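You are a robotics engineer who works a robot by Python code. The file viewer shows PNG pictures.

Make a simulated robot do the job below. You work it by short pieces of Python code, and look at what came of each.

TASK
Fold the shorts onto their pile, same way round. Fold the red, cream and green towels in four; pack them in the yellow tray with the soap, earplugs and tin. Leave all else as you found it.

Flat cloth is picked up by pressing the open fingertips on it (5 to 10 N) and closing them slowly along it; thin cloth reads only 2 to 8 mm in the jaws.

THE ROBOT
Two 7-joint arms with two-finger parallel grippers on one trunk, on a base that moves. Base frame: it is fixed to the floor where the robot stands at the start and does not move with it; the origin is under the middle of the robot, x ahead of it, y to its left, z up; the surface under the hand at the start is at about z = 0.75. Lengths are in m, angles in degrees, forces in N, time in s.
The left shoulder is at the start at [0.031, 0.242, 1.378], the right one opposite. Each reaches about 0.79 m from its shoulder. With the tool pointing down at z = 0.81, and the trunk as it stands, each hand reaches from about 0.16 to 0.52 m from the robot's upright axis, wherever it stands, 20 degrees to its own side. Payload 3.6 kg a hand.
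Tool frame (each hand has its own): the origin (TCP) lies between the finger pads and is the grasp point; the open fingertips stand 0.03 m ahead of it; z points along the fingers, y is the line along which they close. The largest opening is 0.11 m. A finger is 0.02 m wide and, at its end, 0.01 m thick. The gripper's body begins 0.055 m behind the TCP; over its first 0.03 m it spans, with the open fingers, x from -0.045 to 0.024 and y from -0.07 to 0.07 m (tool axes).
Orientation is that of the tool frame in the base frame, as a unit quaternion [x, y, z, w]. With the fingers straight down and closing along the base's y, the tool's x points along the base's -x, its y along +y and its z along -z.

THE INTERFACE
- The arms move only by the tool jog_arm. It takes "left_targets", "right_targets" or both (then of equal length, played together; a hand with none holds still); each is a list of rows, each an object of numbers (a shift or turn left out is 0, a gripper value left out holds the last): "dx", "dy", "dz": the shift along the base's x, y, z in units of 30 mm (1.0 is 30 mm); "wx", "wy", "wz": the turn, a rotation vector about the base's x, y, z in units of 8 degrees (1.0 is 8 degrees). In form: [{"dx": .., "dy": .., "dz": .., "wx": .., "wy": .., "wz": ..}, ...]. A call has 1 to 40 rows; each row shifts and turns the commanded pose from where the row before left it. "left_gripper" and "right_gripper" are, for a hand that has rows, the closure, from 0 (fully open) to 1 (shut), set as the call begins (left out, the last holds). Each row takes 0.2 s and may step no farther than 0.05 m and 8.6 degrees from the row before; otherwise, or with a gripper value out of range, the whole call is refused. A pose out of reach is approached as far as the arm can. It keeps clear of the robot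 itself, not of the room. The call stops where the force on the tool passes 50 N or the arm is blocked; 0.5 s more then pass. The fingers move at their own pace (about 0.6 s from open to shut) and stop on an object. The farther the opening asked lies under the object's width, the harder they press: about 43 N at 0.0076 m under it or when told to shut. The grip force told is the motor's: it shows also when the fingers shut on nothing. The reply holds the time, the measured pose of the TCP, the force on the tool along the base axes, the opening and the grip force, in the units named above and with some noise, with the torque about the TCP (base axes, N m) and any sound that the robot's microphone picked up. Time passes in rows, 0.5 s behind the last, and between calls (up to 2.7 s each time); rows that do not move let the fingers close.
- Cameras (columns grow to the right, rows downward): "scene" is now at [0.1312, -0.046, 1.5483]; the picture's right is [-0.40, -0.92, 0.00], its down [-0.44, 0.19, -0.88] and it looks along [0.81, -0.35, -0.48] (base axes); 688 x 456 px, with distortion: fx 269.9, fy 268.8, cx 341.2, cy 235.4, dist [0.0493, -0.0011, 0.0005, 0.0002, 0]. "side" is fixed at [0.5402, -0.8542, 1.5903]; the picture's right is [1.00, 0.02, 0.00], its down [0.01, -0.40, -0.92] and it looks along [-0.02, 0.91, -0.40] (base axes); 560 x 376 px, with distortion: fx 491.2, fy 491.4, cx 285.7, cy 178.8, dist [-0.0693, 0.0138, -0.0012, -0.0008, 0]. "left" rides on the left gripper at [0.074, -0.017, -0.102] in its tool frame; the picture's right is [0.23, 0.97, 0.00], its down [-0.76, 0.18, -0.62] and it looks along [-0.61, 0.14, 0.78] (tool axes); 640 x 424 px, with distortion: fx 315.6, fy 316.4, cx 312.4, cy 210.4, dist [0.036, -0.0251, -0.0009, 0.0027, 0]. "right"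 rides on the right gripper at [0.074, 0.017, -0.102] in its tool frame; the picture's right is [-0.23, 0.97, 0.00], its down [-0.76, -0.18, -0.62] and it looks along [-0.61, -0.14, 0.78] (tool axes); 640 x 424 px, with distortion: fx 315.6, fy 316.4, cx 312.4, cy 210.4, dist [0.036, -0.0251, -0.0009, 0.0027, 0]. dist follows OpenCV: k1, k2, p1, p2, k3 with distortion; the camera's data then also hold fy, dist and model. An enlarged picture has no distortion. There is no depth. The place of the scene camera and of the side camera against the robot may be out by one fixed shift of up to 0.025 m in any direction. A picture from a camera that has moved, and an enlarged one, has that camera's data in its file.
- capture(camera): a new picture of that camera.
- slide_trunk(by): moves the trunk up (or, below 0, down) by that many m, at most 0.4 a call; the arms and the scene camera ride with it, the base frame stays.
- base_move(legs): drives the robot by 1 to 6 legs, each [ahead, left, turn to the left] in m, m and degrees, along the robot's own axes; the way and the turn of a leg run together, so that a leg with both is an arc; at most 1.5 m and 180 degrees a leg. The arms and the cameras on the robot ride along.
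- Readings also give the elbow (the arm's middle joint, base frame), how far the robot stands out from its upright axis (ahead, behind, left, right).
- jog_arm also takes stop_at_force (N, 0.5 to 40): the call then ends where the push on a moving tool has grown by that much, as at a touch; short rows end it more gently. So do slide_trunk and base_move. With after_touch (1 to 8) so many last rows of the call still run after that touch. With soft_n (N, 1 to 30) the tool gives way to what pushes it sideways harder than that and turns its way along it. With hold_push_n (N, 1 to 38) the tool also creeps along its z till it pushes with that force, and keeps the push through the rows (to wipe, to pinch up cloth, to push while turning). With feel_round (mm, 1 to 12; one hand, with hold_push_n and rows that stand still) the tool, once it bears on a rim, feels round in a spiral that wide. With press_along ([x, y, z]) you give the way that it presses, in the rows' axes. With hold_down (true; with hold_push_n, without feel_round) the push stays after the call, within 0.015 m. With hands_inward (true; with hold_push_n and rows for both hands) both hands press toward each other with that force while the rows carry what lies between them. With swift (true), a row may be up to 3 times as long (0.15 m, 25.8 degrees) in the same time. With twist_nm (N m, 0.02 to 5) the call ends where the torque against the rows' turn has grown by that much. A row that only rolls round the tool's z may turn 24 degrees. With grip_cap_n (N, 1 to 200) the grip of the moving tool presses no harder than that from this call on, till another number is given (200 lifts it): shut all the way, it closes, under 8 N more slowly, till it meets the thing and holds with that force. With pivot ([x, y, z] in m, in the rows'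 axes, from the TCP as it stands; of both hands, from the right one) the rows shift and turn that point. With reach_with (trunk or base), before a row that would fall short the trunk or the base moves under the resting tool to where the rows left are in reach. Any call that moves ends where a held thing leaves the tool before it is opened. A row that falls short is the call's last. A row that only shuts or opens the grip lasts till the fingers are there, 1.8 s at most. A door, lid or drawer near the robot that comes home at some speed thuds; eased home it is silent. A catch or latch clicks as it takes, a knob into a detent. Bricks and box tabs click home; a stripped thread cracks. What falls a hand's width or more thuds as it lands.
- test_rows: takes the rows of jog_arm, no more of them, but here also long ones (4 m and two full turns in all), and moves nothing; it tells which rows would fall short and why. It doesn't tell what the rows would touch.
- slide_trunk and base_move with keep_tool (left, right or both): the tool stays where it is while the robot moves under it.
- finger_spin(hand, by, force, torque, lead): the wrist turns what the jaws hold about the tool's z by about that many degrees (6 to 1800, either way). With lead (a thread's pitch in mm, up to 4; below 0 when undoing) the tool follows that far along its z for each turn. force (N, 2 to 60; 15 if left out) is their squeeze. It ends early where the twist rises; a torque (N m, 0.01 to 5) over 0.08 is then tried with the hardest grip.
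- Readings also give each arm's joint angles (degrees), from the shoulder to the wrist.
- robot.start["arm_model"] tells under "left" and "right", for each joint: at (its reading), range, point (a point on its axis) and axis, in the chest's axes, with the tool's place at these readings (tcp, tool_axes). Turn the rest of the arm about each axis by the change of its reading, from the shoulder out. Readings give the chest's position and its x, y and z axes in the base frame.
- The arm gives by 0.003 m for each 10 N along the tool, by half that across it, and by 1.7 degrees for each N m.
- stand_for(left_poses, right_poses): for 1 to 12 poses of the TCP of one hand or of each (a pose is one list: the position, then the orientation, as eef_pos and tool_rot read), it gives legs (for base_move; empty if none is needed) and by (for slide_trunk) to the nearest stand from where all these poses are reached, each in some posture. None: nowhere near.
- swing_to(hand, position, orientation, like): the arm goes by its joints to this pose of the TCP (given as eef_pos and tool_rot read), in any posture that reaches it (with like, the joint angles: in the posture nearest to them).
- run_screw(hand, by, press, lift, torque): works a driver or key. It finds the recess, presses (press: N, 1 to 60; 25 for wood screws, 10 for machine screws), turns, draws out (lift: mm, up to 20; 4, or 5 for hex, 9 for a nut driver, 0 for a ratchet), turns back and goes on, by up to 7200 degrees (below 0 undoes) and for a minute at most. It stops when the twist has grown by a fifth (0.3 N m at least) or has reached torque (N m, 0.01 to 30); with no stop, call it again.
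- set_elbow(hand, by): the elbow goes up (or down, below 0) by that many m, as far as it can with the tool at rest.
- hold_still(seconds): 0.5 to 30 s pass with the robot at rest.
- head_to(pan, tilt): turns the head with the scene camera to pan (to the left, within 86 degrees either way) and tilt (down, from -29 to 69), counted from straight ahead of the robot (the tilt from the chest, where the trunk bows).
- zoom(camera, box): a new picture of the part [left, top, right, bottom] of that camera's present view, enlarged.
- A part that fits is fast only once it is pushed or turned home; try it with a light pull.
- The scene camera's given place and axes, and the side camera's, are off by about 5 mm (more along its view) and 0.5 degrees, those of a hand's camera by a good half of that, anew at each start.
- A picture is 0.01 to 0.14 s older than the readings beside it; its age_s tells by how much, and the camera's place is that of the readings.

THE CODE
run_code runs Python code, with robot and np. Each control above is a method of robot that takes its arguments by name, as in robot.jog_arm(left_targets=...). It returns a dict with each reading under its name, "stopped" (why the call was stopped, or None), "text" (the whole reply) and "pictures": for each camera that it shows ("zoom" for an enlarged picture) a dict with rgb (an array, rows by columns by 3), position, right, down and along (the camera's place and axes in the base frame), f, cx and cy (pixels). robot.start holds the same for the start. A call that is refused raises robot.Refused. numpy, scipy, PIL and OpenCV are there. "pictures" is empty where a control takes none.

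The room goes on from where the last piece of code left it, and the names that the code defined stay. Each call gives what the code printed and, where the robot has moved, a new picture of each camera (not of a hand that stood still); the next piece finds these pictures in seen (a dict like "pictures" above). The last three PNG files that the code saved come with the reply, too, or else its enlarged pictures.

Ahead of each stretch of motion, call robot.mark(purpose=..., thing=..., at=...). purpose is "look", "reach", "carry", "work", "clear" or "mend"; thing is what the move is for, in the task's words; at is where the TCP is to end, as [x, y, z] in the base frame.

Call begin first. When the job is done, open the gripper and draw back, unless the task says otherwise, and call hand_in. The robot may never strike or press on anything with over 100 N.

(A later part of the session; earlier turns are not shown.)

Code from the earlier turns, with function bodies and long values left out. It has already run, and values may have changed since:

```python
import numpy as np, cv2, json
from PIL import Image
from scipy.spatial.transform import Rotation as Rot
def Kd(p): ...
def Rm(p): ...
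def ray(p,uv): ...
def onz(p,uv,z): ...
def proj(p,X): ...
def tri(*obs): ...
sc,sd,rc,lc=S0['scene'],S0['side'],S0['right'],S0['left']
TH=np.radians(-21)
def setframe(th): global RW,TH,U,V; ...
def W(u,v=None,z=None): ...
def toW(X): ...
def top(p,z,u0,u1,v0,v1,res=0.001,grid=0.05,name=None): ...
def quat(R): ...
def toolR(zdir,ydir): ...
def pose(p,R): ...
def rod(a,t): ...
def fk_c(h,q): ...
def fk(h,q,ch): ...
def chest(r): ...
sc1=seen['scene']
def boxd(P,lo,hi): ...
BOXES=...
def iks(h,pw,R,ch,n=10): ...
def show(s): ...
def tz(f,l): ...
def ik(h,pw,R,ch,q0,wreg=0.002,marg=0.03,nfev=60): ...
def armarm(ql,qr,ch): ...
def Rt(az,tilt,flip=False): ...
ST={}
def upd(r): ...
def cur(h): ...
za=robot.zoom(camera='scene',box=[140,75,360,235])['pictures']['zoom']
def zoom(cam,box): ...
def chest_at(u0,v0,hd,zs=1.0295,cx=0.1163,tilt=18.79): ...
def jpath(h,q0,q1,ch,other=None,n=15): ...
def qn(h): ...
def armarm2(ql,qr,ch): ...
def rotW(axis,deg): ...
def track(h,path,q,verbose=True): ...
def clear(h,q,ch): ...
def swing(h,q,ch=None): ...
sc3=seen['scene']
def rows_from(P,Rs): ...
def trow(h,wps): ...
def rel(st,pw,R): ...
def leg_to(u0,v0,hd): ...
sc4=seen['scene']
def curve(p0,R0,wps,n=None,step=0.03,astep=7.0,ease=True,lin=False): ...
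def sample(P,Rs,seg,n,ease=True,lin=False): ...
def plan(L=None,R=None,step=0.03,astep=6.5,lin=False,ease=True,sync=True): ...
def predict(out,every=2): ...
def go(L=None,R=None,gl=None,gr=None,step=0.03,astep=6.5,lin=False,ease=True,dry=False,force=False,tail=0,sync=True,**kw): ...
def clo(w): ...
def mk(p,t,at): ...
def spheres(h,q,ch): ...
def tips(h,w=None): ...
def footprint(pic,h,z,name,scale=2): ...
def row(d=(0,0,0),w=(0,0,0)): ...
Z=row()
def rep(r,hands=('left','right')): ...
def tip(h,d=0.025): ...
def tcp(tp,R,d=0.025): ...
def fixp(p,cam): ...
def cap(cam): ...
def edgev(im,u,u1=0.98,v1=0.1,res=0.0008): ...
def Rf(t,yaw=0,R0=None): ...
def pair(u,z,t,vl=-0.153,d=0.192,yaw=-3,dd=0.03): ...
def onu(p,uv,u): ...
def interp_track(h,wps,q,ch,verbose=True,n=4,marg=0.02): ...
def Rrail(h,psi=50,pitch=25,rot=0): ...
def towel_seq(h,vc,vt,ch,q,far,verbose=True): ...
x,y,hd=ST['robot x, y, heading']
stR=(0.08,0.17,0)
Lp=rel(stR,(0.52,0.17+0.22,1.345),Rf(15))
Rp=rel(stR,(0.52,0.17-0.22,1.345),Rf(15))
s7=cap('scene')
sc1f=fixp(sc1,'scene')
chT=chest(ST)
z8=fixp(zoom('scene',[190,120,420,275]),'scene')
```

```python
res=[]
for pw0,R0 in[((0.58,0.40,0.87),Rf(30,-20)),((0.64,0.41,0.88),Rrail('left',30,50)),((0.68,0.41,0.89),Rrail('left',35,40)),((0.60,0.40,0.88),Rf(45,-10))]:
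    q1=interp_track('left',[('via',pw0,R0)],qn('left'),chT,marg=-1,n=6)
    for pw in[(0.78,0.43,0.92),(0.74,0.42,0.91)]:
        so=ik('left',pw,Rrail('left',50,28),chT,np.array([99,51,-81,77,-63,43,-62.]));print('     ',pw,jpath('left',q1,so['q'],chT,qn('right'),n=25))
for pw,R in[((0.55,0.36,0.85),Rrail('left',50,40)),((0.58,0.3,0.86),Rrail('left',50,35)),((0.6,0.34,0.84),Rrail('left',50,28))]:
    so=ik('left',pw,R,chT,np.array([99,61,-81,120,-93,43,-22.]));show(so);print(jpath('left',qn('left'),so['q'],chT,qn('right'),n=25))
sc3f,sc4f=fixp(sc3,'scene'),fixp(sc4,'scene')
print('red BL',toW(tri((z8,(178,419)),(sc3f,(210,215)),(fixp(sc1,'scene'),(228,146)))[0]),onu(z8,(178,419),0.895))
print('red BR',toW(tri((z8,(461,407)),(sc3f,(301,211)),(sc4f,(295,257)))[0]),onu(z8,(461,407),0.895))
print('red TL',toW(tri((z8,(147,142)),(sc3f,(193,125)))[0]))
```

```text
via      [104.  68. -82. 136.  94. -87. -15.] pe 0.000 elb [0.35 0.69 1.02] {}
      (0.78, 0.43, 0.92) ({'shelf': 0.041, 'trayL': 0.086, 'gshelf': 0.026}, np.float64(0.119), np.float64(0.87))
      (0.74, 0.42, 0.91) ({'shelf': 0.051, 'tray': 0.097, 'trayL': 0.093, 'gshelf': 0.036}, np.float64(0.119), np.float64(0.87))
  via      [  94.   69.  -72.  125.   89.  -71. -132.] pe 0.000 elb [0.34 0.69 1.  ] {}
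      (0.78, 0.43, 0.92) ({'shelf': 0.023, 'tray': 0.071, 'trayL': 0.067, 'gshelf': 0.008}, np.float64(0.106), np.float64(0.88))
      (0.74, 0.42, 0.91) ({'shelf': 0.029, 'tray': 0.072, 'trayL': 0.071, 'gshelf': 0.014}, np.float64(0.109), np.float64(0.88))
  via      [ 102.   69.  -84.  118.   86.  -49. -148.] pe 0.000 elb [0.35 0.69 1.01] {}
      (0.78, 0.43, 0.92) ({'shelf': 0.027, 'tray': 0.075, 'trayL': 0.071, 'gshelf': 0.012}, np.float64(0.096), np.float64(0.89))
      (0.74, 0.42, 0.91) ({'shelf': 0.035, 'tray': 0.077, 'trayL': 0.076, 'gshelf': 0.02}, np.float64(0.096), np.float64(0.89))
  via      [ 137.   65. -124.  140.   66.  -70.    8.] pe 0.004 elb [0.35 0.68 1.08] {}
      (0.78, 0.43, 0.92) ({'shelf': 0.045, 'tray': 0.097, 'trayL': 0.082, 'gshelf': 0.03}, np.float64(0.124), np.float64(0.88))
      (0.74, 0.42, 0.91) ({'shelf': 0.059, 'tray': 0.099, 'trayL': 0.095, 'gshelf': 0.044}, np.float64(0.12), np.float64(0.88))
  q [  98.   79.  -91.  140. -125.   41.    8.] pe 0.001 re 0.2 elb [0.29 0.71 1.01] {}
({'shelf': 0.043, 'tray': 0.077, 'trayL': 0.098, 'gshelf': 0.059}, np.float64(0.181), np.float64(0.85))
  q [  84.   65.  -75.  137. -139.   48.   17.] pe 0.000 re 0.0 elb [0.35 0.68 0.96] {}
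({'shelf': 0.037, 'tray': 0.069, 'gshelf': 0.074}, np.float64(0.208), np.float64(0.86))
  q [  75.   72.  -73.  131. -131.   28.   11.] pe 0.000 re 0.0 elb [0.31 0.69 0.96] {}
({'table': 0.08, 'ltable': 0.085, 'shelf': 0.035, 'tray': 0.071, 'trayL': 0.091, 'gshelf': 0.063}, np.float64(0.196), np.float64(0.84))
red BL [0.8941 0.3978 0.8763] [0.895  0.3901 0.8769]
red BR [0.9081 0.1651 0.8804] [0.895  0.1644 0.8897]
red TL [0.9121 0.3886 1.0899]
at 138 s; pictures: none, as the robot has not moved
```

```python
RGl,RGr=Rrail('left',50,25),Rrail('right',50,25)
r=go(L=[((0.55,0.395,0.90),Rf(22,-10)),((0.58,0.40,0.87),Rf(30,-20))],R=[((0.65,0.0,0.925),Rot.from_matrix([Rf(15),RGr]).mean().as_matrix()),((0.815,0.085,0.915),RGr)],astep=8,step=0.035)
so=ik('left',(0.80,0.455,0.92),RGl,chest(ST),np.array([99,51,-81,77,-63,43,-62.]));show(so);print(jpath('left',qn('left'),so['q'],chest(ST),qn('right'),n=25))
```

```text
stopped: None  t 140.9
  left p [0.5801 0.4002 0.8701] z [ 0.47 -0.17 -0.87] y [ 0.81 -0.3   0.5 ] F [-0.  -0.8 -0.2] Mtool [ 0.01  0.1  -0.  ] w 0.0605 gf 0.1 q [102.  68. -80. 136.  95. -88. -15.] elb [0.35 0.68 1.01]
  right p [0.8149 0.0851 0.9135] z [ 0.58  0.69 -0.43] y [ 0.77 -0.64  0.  ] F [-1.6  0.7  0.6] Mtool [-0.15 -0.06  0.01] w 0.0601 gf 0.1 q [  90.   34.  -65.   83. -111.   43.  -19.] elb [ 0.48 -0.23  0.95]
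  base [0.081 0.161] 0.9 zs 1.0296
  q [ 99.  55. -79.  75. -61.  47. -67.] pe 0.000 re 0.0 elb [0.41 0.65 1.  ] {}
({'shelf': 0.043, 'trayL': 0.099, 'gshelf': 0.028}, np.float64(0.119), np.float64(0.87))
at 141 s; pictures: scene, right, left, side
```

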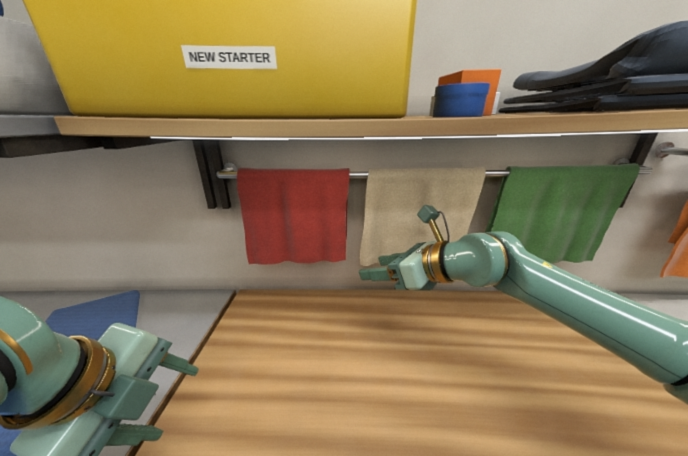

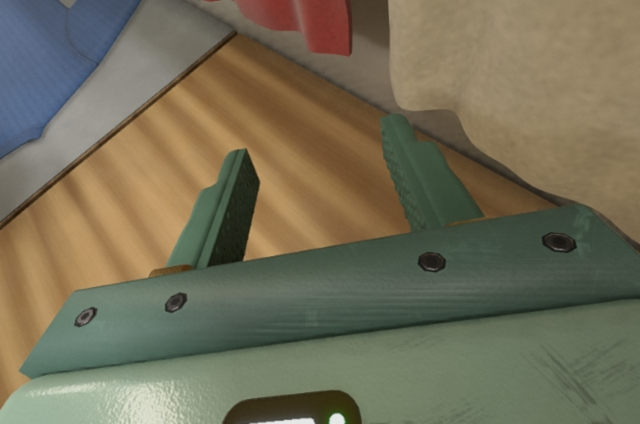

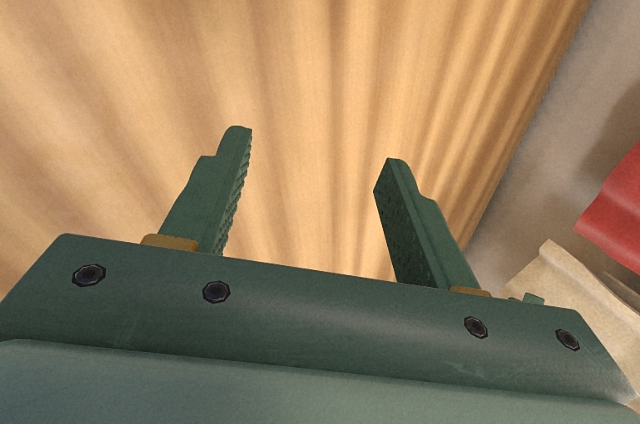

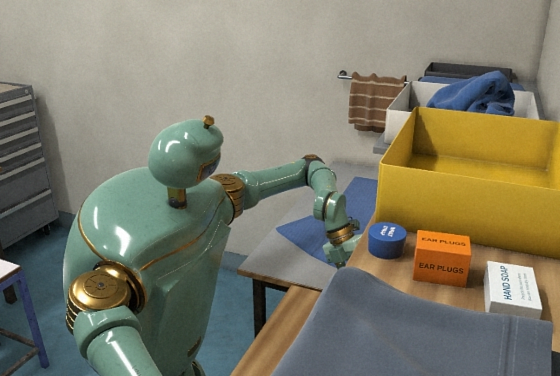

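```python
so=ik('left',(0.81,0.46,0.91),RGl,chest(ST),np.array([99,51,-81,77,-63,43,-62.]))
r=rep(swing('left',so['q']))
r9=cap('right');l9=cap('left');s9=cap('scene')
zr9=fixp(zoom('right',[230,0,450,146]),'right');zl9=zoom('left',[190,0,410,146])
```

```text
stopped: None  t 144.4
  left p [0.81   0.4601 0.9099] z [ 0.58 -0.69 -0.42] y [-0.76 -0.64  0.  ] F [ 0.4 -0.3 -1.8] Mtool [-0.03  0.2   0.01] w 0.0605 gf 0.0 q [ 97.  53. -76.  70. -62.  50. -70.] elb [0.41 0.64 0.99]
  right p [0.8145 0.0851 0.914 ] z [ 0.58  0.69 -0.43] y [ 0.76 -0.64  0.01] F [-1.6  0.7  0.6] Mtool [-0.15 -0.03  0.01] w 0.0601 gf 0.0 q [  90.   34.  -65.   83. -112.   43.  -19.] elb [ 0.48 -0.23  0.95]
  base [0.081 0.161] 0.9 zs 1.0295
at 144 s; pictures: scene, left, side, 232_zoom.png, 233_zoom.png
```

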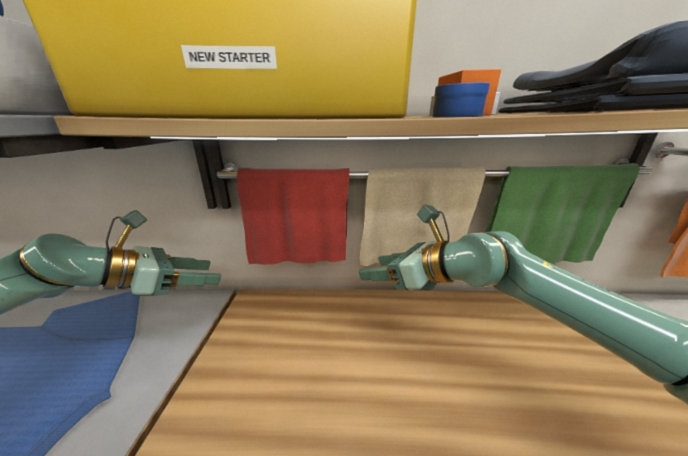

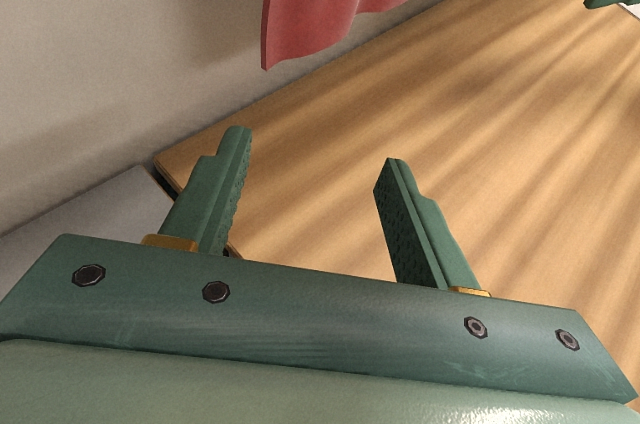

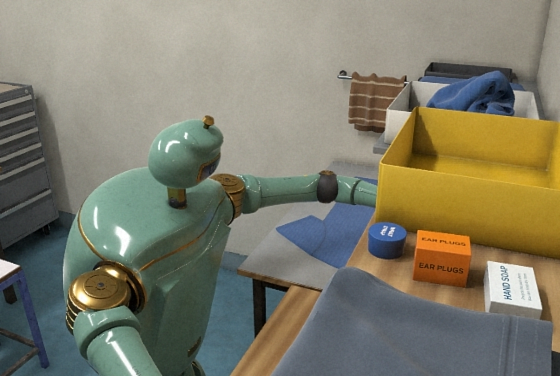

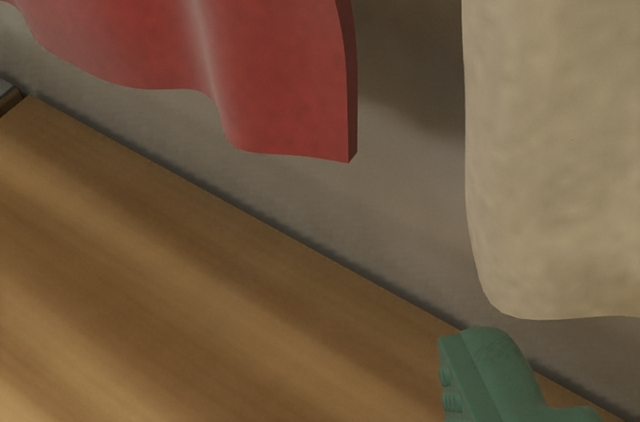

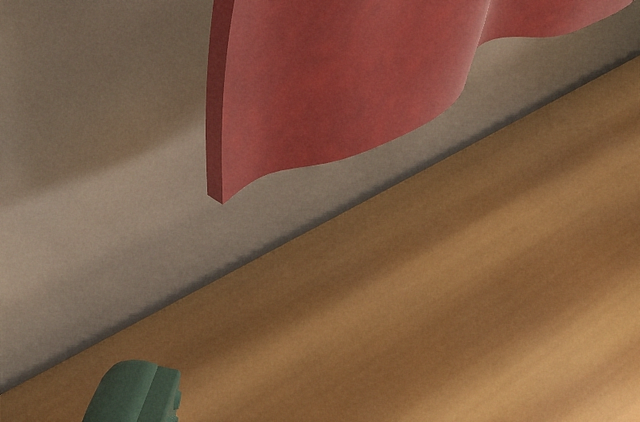

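```python
XL,e=tri((zl9,(221,203)),(z8,(178,419)));print('BL',toW(XL),e,toW(onz(zl9,(221,203),0.88)))
XR,e=tri((zr9,(349,162)),(z8,(461,407)));print('BR',toW(XR),e,toW(onz(zr9,(349,162),0.88)))
zz=fixp(zoom('scene',[160,200,430,320]),'scene')
im=np.ascontiguousarray(zz['rgb']).copy()
for h in('left','right'):
    for T in tips(h): cv2.polylines(im,[(proj(zz,T)+.5).astype(np.int32)],True,(255,255,0),1)
Image.fromarray(im).save('a.png')
print('back flap BR (earlier view)',onu(fixp(za,'scene'),(482,338),0.925),'front',onu(fixp(za,'scene'),(482,383),0.90))
```

```text
BL [0.9079 0.3957 0.8687] [0.0006533466244939253, 0.0006533466244940663] [0.8979 0.4054 0.88  ]
BR [0.918  0.1625 0.8729] [0.003923020094796497, 0.003923020094796366] [0.9075 0.1517 0.88  ]
back flap BR (earlier view) [0.925  0.1656 0.9173] front [0.9    0.1649 0.8834]
at 144 s; pictures: a.png
```

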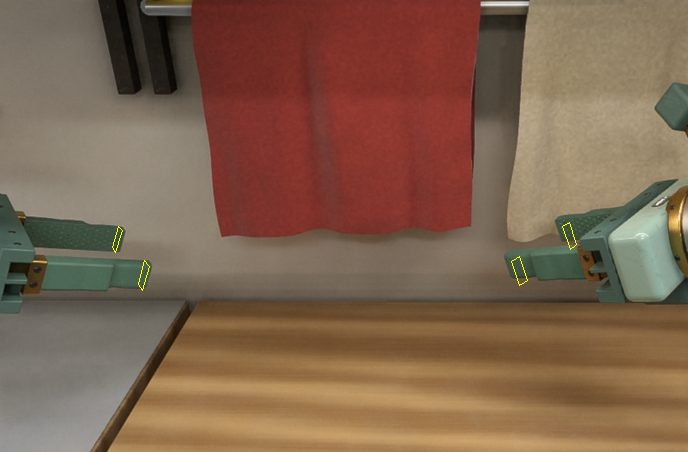

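```python
z8r=dict(z8);z8r['position']=z8['position']+W(0,-0.006,-0.0045)
XR,e=tri((zr9,(349,162)),(z8r,(461,407)));print('BR',toW(XR),e)
print([toW(onz(zl9,uv,0.869))[:2].round(3) for uv in[(221,203),(270,173),(340,160),(400,135),(455,103)]])
print([toW(onz(zr9,uv,toW(XR)[2]))[:2].round(3) for uv in[(349,162),(300,155),(240,150),(225,135),(205,95)]])
print('cream BL',toW(tri((zr9,(505,317)),(z8r,(510,428)))[0]))
```

```text
BR [0.9136 0.1579 0.874 ] [0.0008132018578204745, 0.0008132018578205343]
[array([0.907, 0.397]), array([0.908, 0.38 ]), array([0.903, 0.362]), array([0.902, 0.342]), array([0.903, 0.32 ])]
[array([0.913, 0.157]), array([0.909, 0.169]), array([0.902, 0.183]), array([0.904, 0.19 ]), array([0.912, 0.205])]
cream BL [0.9155 0.1154 0.8513]
at 144 s; pictures: none, as the robot has not moved
```

```python
ML=np.array([0.907,0.369,0.879]);MR=np.array([0.909,0.185,0.884])
def appr(M,R,back=0.06):
    return [(tcp(M,R,0.03+back),R),(tcp(M,R,0.03),R)]
mk("reach","red towel",tcp(ML,RGl,0.03))
r=go(L=appr(ML,RGl),R=appr(MR,RGr),step=0.018)
```

```text
stopped: None  t 146.7
  left p [0.8901 0.3897 0.8913] z [ 0.58 -0.7  -0.42] y [-0.77 -0.64  0.  ] F [ 0.4 -0.6 -1.8] Mtool [ 0.01  0.18 -0.01] w 0.0605 gf 0.0 q [ 99.  30. -75.  41. -63.  54. -78.] elb [0.49 0.54 0.98]
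  right p [0.8917 0.1644 0.8959] z [ 0.58  0.7  -0.42] y [ 0.77 -0.64 -0.  ] F [-1.6  0.3  0.6] Mtool [-0.14 -0.03  0.01] w 0.0601 gf 0.1 q [  94.    9.  -63.   46. -100.   42.  -42.] elb [ 0.52 -0.1   0.96]
  base [0.081 0.161] 0.9 zs 1.0294
at 147 s; pictures: scene, right, left, side
```

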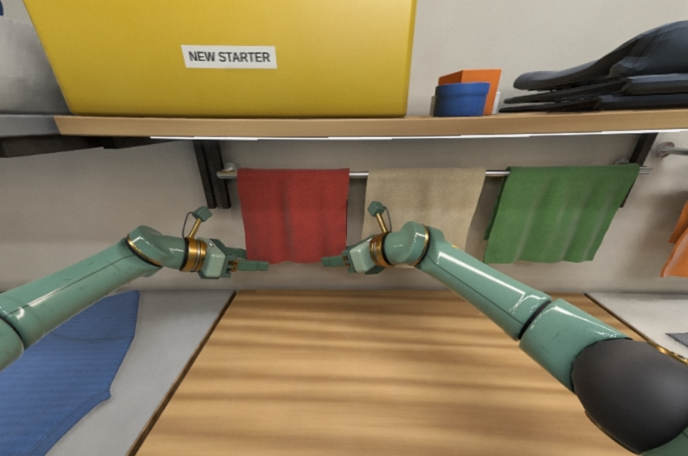

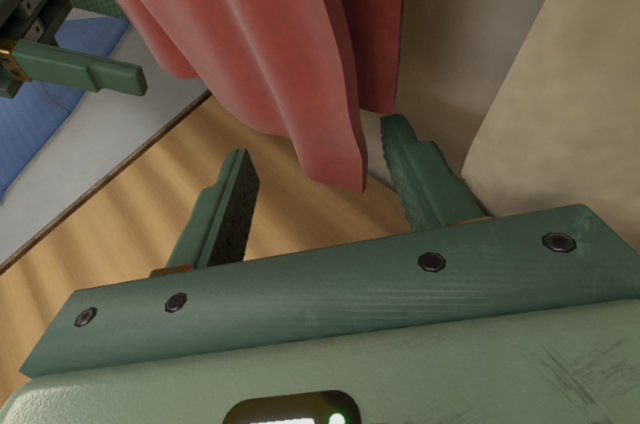

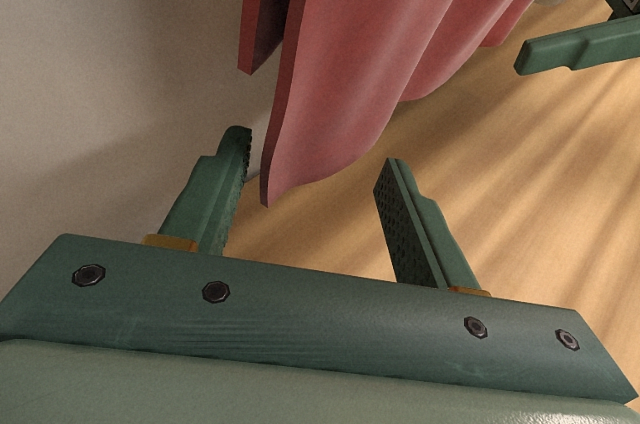

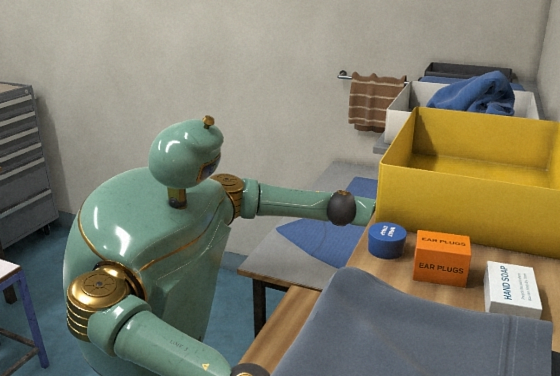

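```python
def intool(h,X):
    p,R=cur(h);return (np.array(X)-W(p))@R
l10=seen['left'];r10=fixp(seen['right'],'right')
XL,e=tri((zl9,(221,203)),(l10,(268,207)));print(toW(XL),e,intool('left',XL))
XR,e=tri((zr9,(349,162)),(r10,(361,193)));print(toW(XR),e,intool('right',XR))
```

```text
[0.9045 0.398  0.8715] [0.0006207990582724821, 0.0006207990582725304] [-0.0168 -0.0165  0.0109]
[0.9095 0.1551 0.877 ] [0.0009885588743402621, 0.0009885588743402595] [-0.0152  0.0197  0.0118]
at 147 s; pictures: none, as the robot has not moved
```

```python
r=rep(robot.jog_arm(left_targets=[Z]*5,right_targets=[Z]*5,left_gripper=1,right_gripper=1,grip_cap_n=40))
print(tip('left',0.02),tip('right',0.02))
```

```text
stopped: None  t 148.3
    left_mean force : [0.13, -0.63, -1.84]
    right_mean force : [-1.46, 0.95, 0.48]
  left p [0.8897 0.3898 0.8911] z [ 0.58 -0.69 -0.42] y [-0.77 -0.64  0.  ] F [ 0.3 -0.4 -1.8] Mtool [0.   0.19 0.01] w 0.0028 gf 43.2 q [ 98.  30. -75.  42. -63.  54. -78.] elb [0.49 0.54 0.98]
  right p [0.8915 0.1645 0.896 ] z [ 0.58  0.69 -0.43] y [ 0.77 -0.64 -0.  ] F [-1.8  0.3  0.3] Mtool [-0.19  0.02  0.  ] w 0.0028 gf 42.5 q [  94.    9.  -63.   46. -100.   42.  -42.] elb [ 0.52 -0.1   0.96]
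  base [0.081 0.161] 0.9 zs 1.0294
[0.9013 0.376  0.8826] [0.903  0.1784 0.8875]
at 148 s; pictures: scene, right, left, side
```

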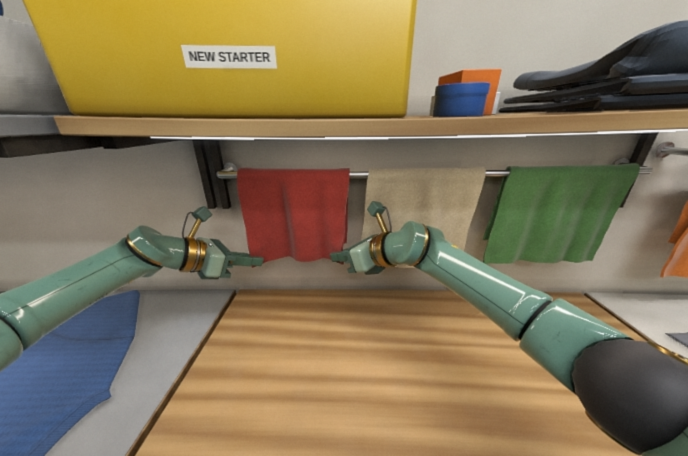

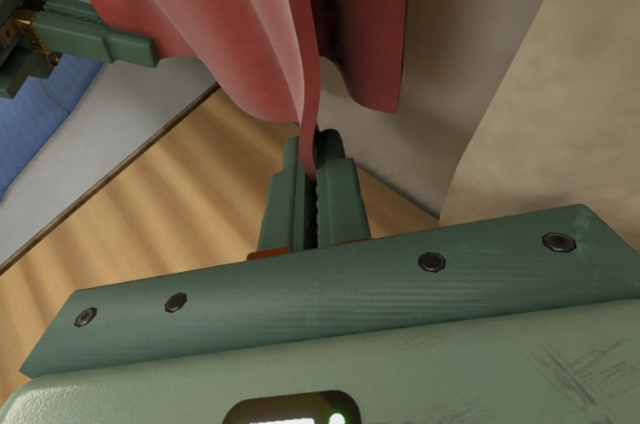

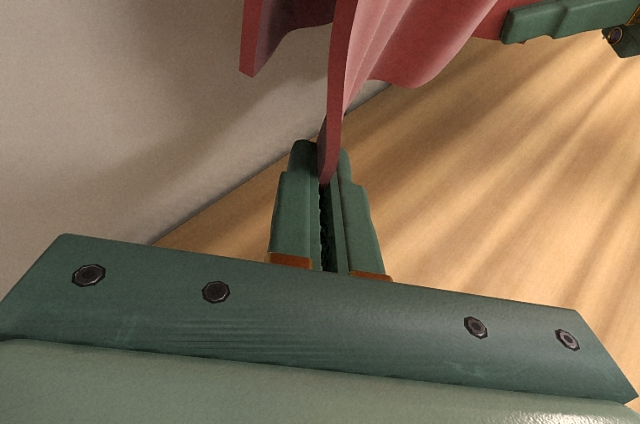

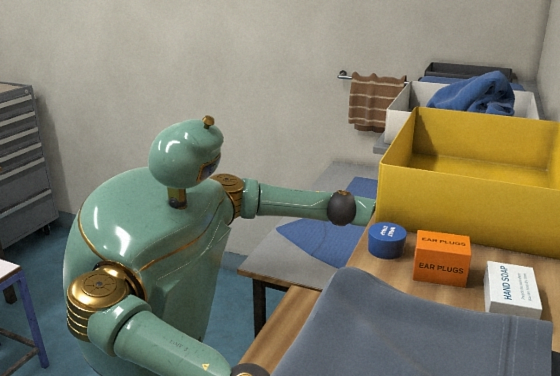

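```python
def two(u,z,vt,half,psi,pitch,rot=0,d=0.02,yaw=0):
    out=[]
    for h,s in(('left',1),('right',-1)):
        R=rotW([0,0,1],yaw)@Rrail(h,psi,pitch,rot);out.append((tcp((u-s*half*np.sin(np.radians(yaw)),vt+s*half*np.cos(np.radians(yaw)),z),R,d),R))
    return out
def go2(P,**kw): return go(L=[p[0] for p in P],R=[p[1] for p in P],**kw)
mk("work","red towel",(0.5,0.3,1.03))
P=[two(0.81,0.90,0.275,0.101,52,25,6),two(0.66,0.95,0.255,0.103,55,25,12),two(0.52,1.03,0.21,0.104,62,22,10)]
go2(P+[two(0.505,1.2,0.19,0.104,65,12,8)],dry=True)
r=go2(P,step=0.028)
```

```text
22 rows; every row is in reach
({'l_shelf': 0.032, 'l_rail': 0.038, 'l_gshelf': 0.022, 'r_shelf': 0.032, 'r_rail': 0.029}, {'left': array([133.,  70., -64., 126., -67.,  55.,  -5.]), 'right': array([120.,  58., -46., 129., -89.,  62.,  14.])})
stopped: None  t 152.2
  left p [0.5131 0.3301 1.0397] z [ 0.36 -0.82 -0.45] y [-0.87 -0.47  0.15] F [ 0.6 -0.7 -2.3] Mtool [ 0.02  0.18 -0.02] w 0.0028 gf 43.2 q [117.  81. -74. 139. -74.  48. -12.] elb [0.28 0.71 1.04]
  right p [0.513 0.089 1.039] z [ 0.37  0.82 -0.44] y [ 0.87 -0.47 -0.15] F [-1.7  0.1  0. ] Mtool [-0.23  0.04  0.04] w 0.0028 gf 43.1 q [  98.   58.  -52.  143. -111.   61.   19.] elb [ 0.4  -0.33  1.01]
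  base [0.081 0.161] 0.9 zs 1.0299
at 152 s; pictures: scene, right, left, side
```

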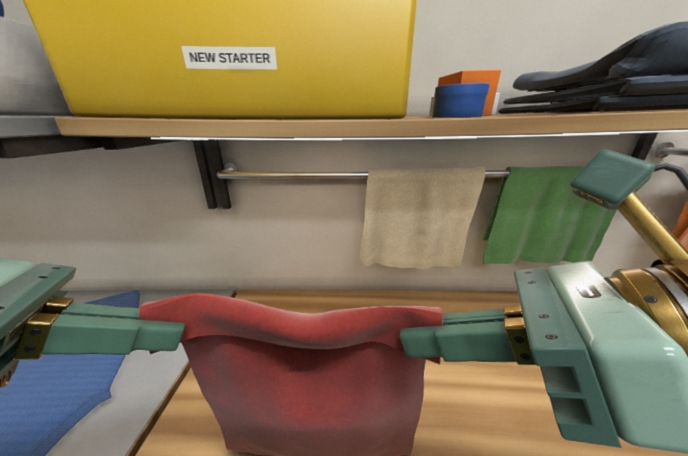

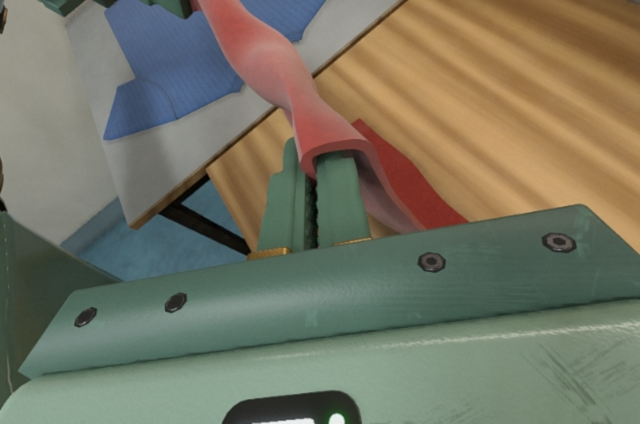

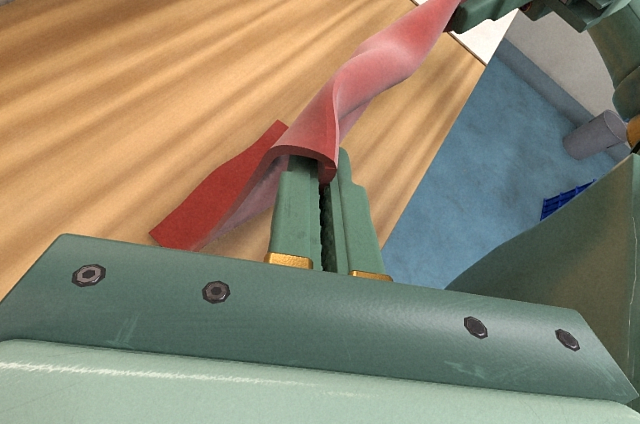

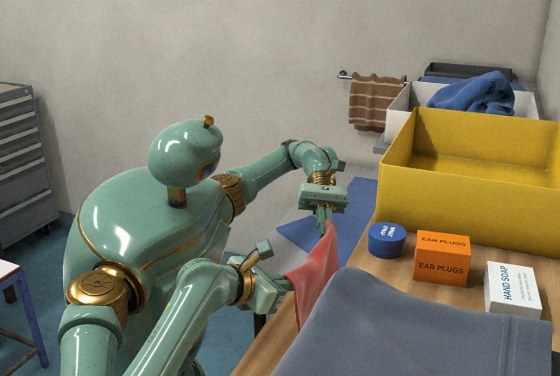

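```python
l11=seen['left'];r11=fixp(seen['right'],'right');s11=fixp(seen['scene'],'scene')
A=toW(onz(l11,(149,233),0.752));B=toW(onz(l11,(280,120),0.752));print(A,B,np.linalg.norm(A-B),toW(onz(r11,(357,119),0.752)))
print('touchdown left',toW(onz(l11,(195,251),0.755)),toW(onz(s11,(228,452),0.76)),toW(onz(s11,(414,456),0.76)))
print(tip('left',0.02),tip('right',0.02))
```

```text
[0.63   0.3299 0.752 ] [0.6234 0.0763 0.752 ] 0.2536470641638119 [0.6372 0.3283 0.752 ]
touchdown left [0.5766 0.314  0.755 ] [0.5795 0.3282 0.76  ] [0.5776 0.0706 0.76  ]
[0.5203 0.3137 1.0308] [0.5203 0.1055 1.0303]
at 152 s; pictures: none, as the robot has not moved
```

```python
P=[two(0.50,1.10,0.195,0.106,65,15,10),two(0.485,1.14,0.185,0.107,66,12,10)]
r=go2(P,step=0.028)
P=[two(0.505,1.095,0.185,0.107,65,12,10),two(0.565,1.035,0.185,0.107,62,13,10),two(0.64,0.965,0.185,0.107,58,18,12),two(0.715,0.895,0.185,0.107,55,25,18)]
go2(P,dry=True)
l12=cap('left');Image.fromarray(l12['rgb']).save('a.png')
```

```text
stopped: None  t 155.0
  left p [0.4779 0.3096 1.1456] z [ 0.35 -0.89 -0.28] y [-0.9  -0.41  0.16] F [ 0.7 -1.2 -2.9] Mtool [-0.02  0.26 -0.01] w 0.0028 gf 43.3 q [130.  78. -68. 137. -64.  47.  -5.] elb [0.29 0.71 1.06]
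  right p [0.478  0.06   1.1466] z [ 0.36  0.89 -0.28] y [ 0.9  -0.41 -0.16] F [-1.6  0.6  0.6] Mtool [-0.24 -0.04  0.03] w 0.0028 gf 43.3 q [104.  63. -37. 140. -91.  60.  16.] elb [ 0.38 -0.34  1.03]
  base [0.081 0.161] 0.9 zs 1.029
14 rows; every row is in reach
({'l_shelf': 0.032, 'l_gshelf': 0.036, 'r_shelf': 0.032}, {'left': array([108.,  53., -91., 100., -78.,  43., -23.]), 'right': array([  93.,   48.,  -70.,  103., -100.,   53.,  -11.])})
at 156 s; pictures: scene, right, left, side, a.png
```

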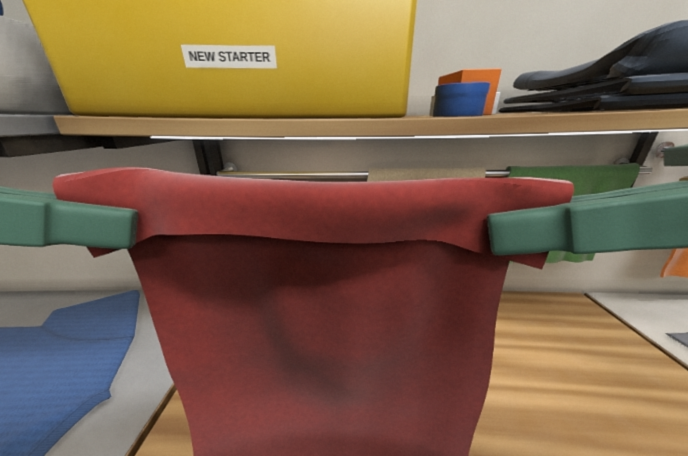

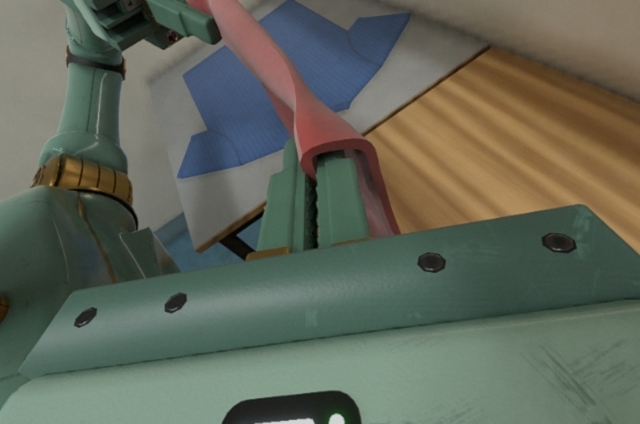

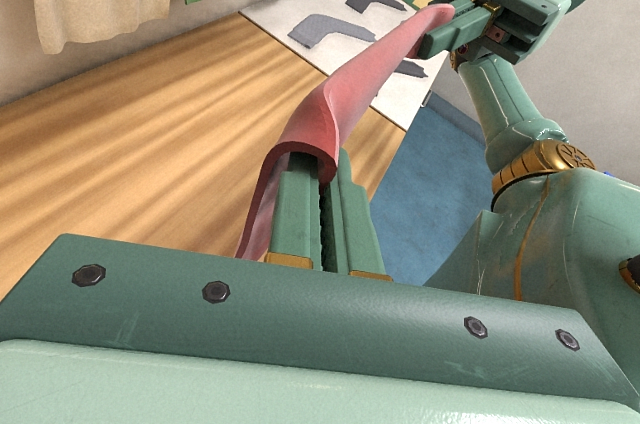

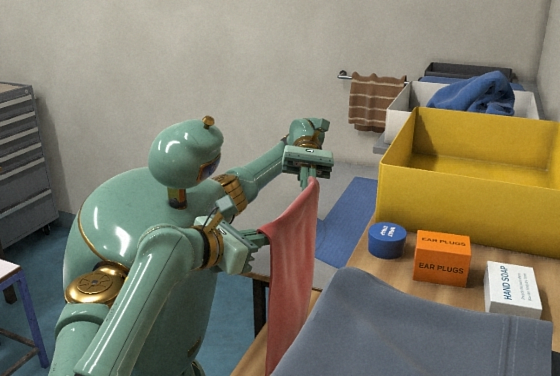

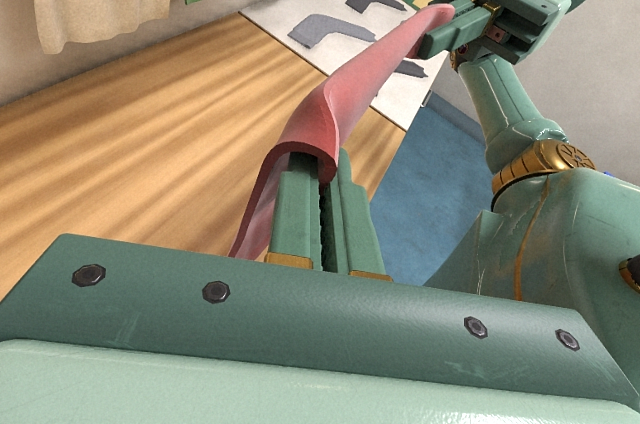

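```python
rep(robot.head_to(pan=0,tilt=48),hands=())
a=cap('scene');b=cap('left');b2=cap('left')
Image.fromarray(a['rgb']).save('a.png')
```

```text
stopped: None  t 159.0
  base [0.081 0.161] 0.9 zs 1.029
at 159 s; pictures: scene, side, a.png
```

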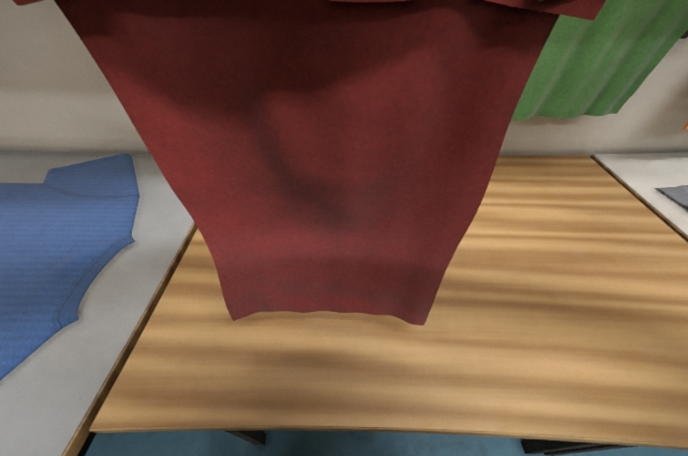

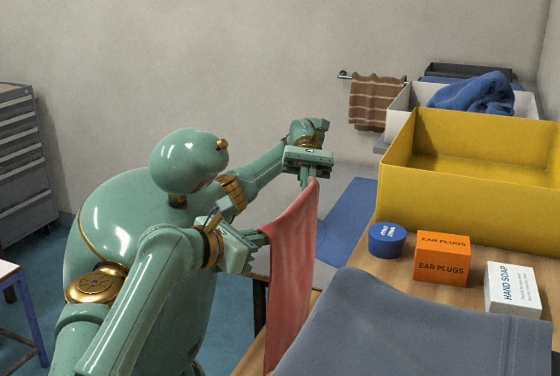

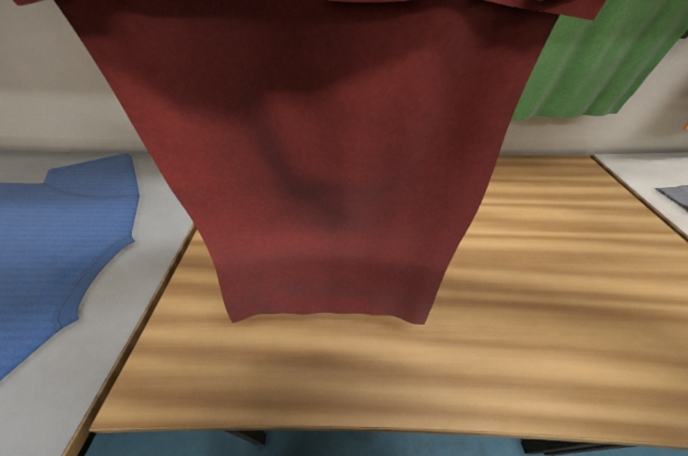

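```python
for z in(0.77,0.785,0.80):
    A=toW(onz(a,(232,321),z));B=toW(onz(a,(425,324),z));print(z,A,B,np.linalg.norm(A-B).round(3))
P=[two(0.505,1.10,0.185,0.107,65,12,10),two(0.565,1.04,0.185,0.107,62,13,10),two(0.64,0.965,0.185,0.107,58,18,12),two(0.715,0.895,0.185,0.107,55,25,18)]
r=go2(P,step=0.022)
```

```text
0.77 [0.499  0.3278 0.77  ] [0.4983 0.0488 0.77  ] 0.279
0.785 [0.4923 0.3214 0.785 ] [0.4915 0.0535 0.785 ] 0.268
0.8 [0.4855 0.315  0.8   ] [0.4848 0.0582 0.8   ] 0.257
stopped: None  t 163.5
  left p [0.708  0.3069 0.9049] z [ 0.37 -0.74 -0.56] y [-0.78 -0.57  0.25] F [ 0.1 -1.4 -1.8] Mtool [0.01 0.12 0.07] w 0.0028 gf 42.7 q [108.  53. -91. 100. -78.  42. -23.] elb [0.42 0.64 1.02]
  right p [0.7078 0.0629 0.9058] z [ 0.36  0.75 -0.56] y [ 0.78 -0.57 -0.26] F [-1.6  0.5 -0.1] Mtool [-0.12  0.07 -0.08] w 0.0028 gf 43.0 q [  87.   46.  -63.  102. -104.   57.  -13.] elb [ 0.44 -0.28  0.95]
  base [0.081 0.161] 0.9 zs 1.0299
at 164 s; pictures: scene, right, left, side
```

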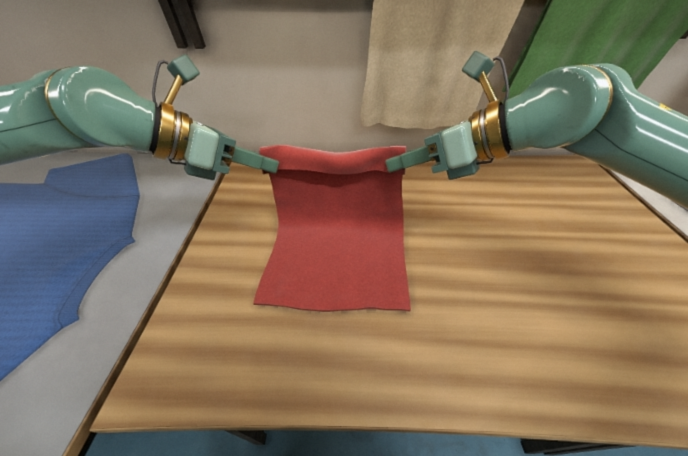

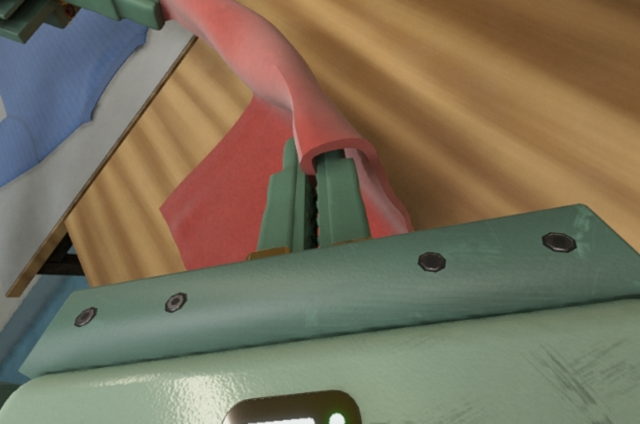

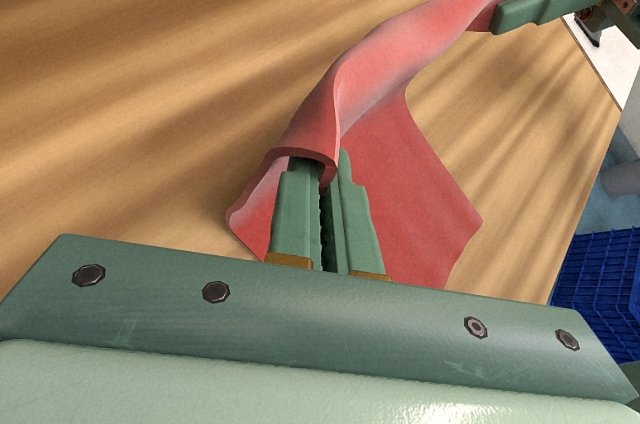

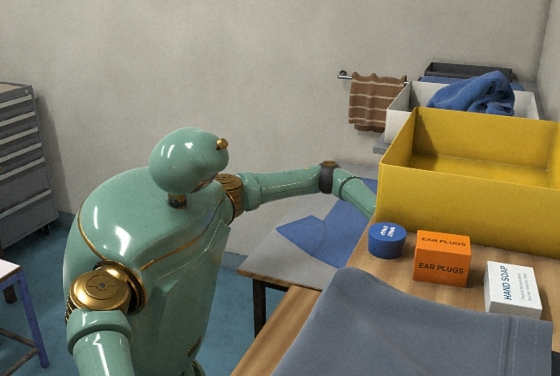

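```python
l13=seen['left'];r13=fixp(seen['right'],'right');s13=fixp(seen['scene'],'scene')
print('scene',toW(onz(s13,(254,304),0.753)),toW(onz(s13,(410,311),0.753)))
print('left cam right corner',toW(onz(l13,(482,222),0.753)),'right cam left corner',toW(onz(r13,(160,208),0.753)))
print('belly',toW(onz(l13,(226,218),0.765)),toW(onz(l13,(405,92),0.76)),toW(onz(r13,(253,95),0.76)))
```

```text
scene [0.5349 0.3088 0.753 ] [0.5264 0.0623 0.753 ]
left cam right corner [0.5218 0.0608 0.753 ] right cam left corner [0.5447 0.2996 0.753 ]
belly [0.7277 0.3001 0.765 ] [0.7062 0.0383 0.76  ] [0.7233 0.2841 0.76  ]
at 164 s; pictures: none, as the robot has not moved
```

```python
P=[two(0.69,0.865,0.183,0.107,53,25,26),two(0.62,0.83,0.182,0.107,52,25,42,yaw=-1),two(0.549,0.786,0.181,0.107,50,25,55,yaw=-2)]
r=go2(P,step=0.02)
top(fixp(cap('scene'),''),0.76,0.42,0.85,0.0,0.4,res=0.0007,name='c.png');
```

```text
stopped: None  t 167.4
  left p [0.5531 0.302  0.8015] z [-0.04 -0.69 -0.72] y [-0.46 -0.63  0.63] F [ 0.4 -1.1 -1.3] Mtool [-0.02 -0.04  0.08] w 0.0028 gf 43.5 q [ 105.   59. -102.  118.  -79.   51.   -0.] elb [0.39 0.66 1.  ]
  right p [0.5451 0.0606 0.8007] z [ 0.01  0.69 -0.72] y [ 0.42 -0.66 -0.63] F [-0.5  0.1  0.1] Mtool [-0.02  0.05 -0.1 ] w 0.0028 gf 42.9 q [  76.   56.  -68.  124. -105.   65.   17.] elb [ 0.39 -0.32  0.92]
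  base [0.081 0.161] 0.9 zs 1.029
at 167 s; pictures: scene, right, left, side, c.png
```

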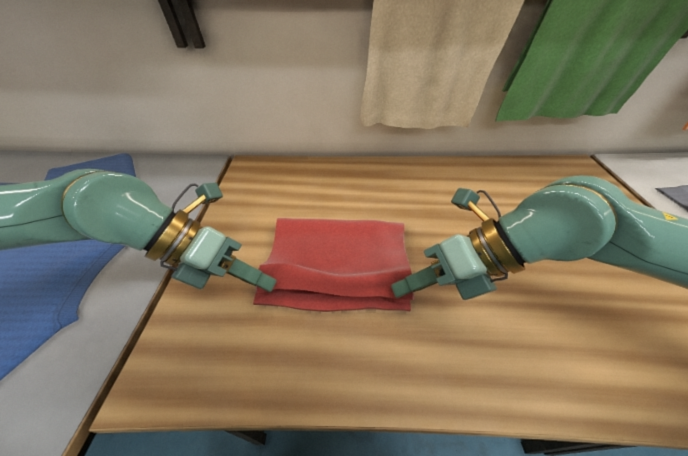

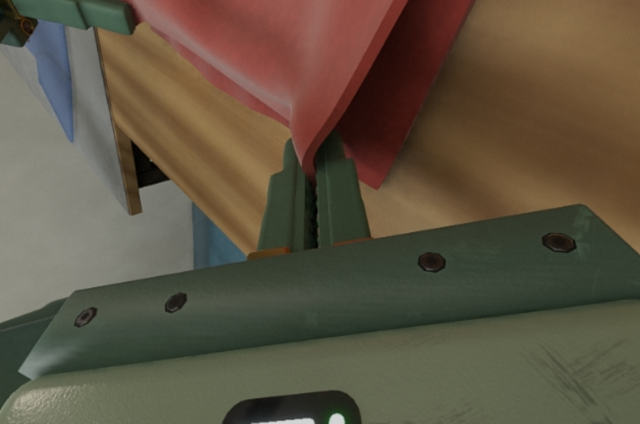

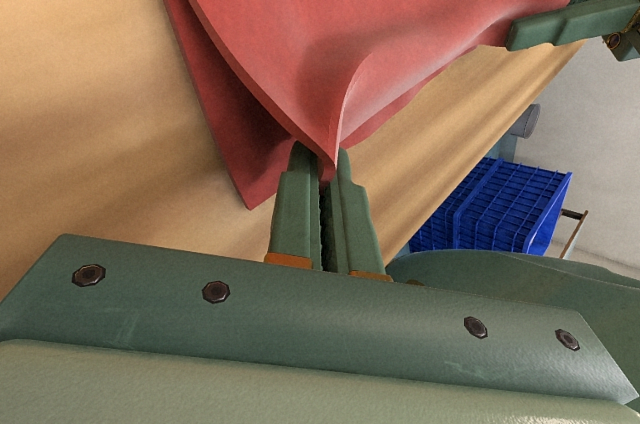

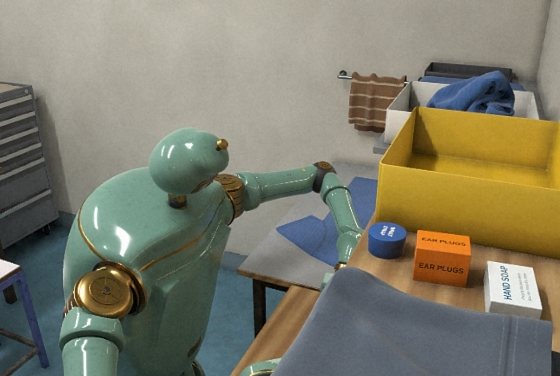

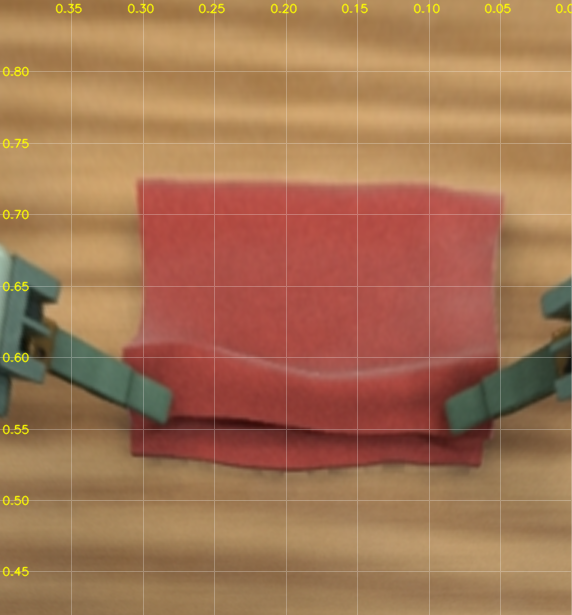

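```python
P=[two(0.534,0.782,0.181,0.107,50,25,66,yaw=-2)]
r=go2(P,step=0.012)
mk("clear","red towel",(0.54,0.36,0.83))
r=rep(robot.jog_arm(left_targets=[Z]*2,right_targets=[Z]*2,left_gripper=clo(0.022),right_gripper=clo(0.022)))
P=[two(0.534,0.786,0.181,0.145,50,25,66,yaw=-2),two(0.545,0.825,0.181,0.175,40,30,62,yaw=-2)]
r=go2(P,step=0.018)
s14=cap('scene');top(s14,0.757,0.42,0.85,0.0,0.4,res=0.0007,name='c.png');
```

```text
stopped: None  t 168.1
  left p [0.5418 0.3018 0.7965] z [-0.18 -0.69 -0.7 ] y [-0.34 -0.63  0.7 ] F [ 0.5 -0.9 -1.3] Mtool [-0.05 -0.07  0.08] w 0.0028 gf 43.4 q [ 104.   57. -102.  114.  -73.   59.   -2.] elb [0.4  0.65 1.  ]
  right p [0.5325 0.0605 0.7967] z [-0.13  0.7  -0.7 ] y [ 0.29 -0.65 -0.7 ] F [-0.6  0.3  0.2] Mtool [-0.05  0.07 -0.11] w 0.0028 gf 42.8 q [ 77.  55. -70. 120. -97.  69.  16.] elb [ 0.4  -0.32  0.92]
  base [0.081 0.161] 0.9 zs 1.0294
stopped: None  t 169.1
    left_mean force : [0.3, -0.81, -1.41]
    right_mean force : [-0.59, 0.33, 0.06]
  left p [0.5416 0.3017 0.7964] z [-0.17 -0.69 -0.7 ] y [-0.33 -0.63  0.7 ] F [ 0.4 -0.4 -1.3] Mtool [-0.1  -0.04 -0.  ] w 0.0217 gf 0.1 q [ 104.   57. -102.  114.  -73.   59.   -2.] elb [0.4  0.65 1.  ]
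  right p [0.5331 0.0608 0.7961] z [-0.13  0.7  -0.71] y [ 0.29 -0.65 -0.7 ] F [-0.6 -0.  -0.1] Mtool [ 0.01  0.06 -0.02] w 0.0217 gf 0.1 q [ 77.  55. -70. 120. -97.  69.  15.] elb [ 0.4  -0.32  0.92]
  base [0.081 0.161] 0.9 zs 1.0294
stopped: None  t 171.0
  left p [0.5541 0.3675 0.8415] z [-0.15 -0.55 -0.82] y [-0.32 -0.76  0.57] F [-0.  -0.8 -1.1] Mtool [ 0.   -0.03 -0.01] w 0.0217 gf 0.1 q [ 115.   63. -102.  114.  -80.   76.   -2.] elb [0.38 0.67 1.03]
  right p [ 0.5406 -0.0053  0.8414] z [-0.11  0.56 -0.82] y [ 0.27 -0.78 -0.57] F [-0.5 -0.2 -0.3] Mtool [ 0.03  0.05 -0.02] w 0.0217 gf 0.0 q [ 86.  62. -68. 121. -98.  85.  13.] elb [ 0.38 -0.34  0.97]
  base [0.081 0.161] 0.9 zs 1.0293
at 171 s; pictures: scene, right, left, side, c.png
```

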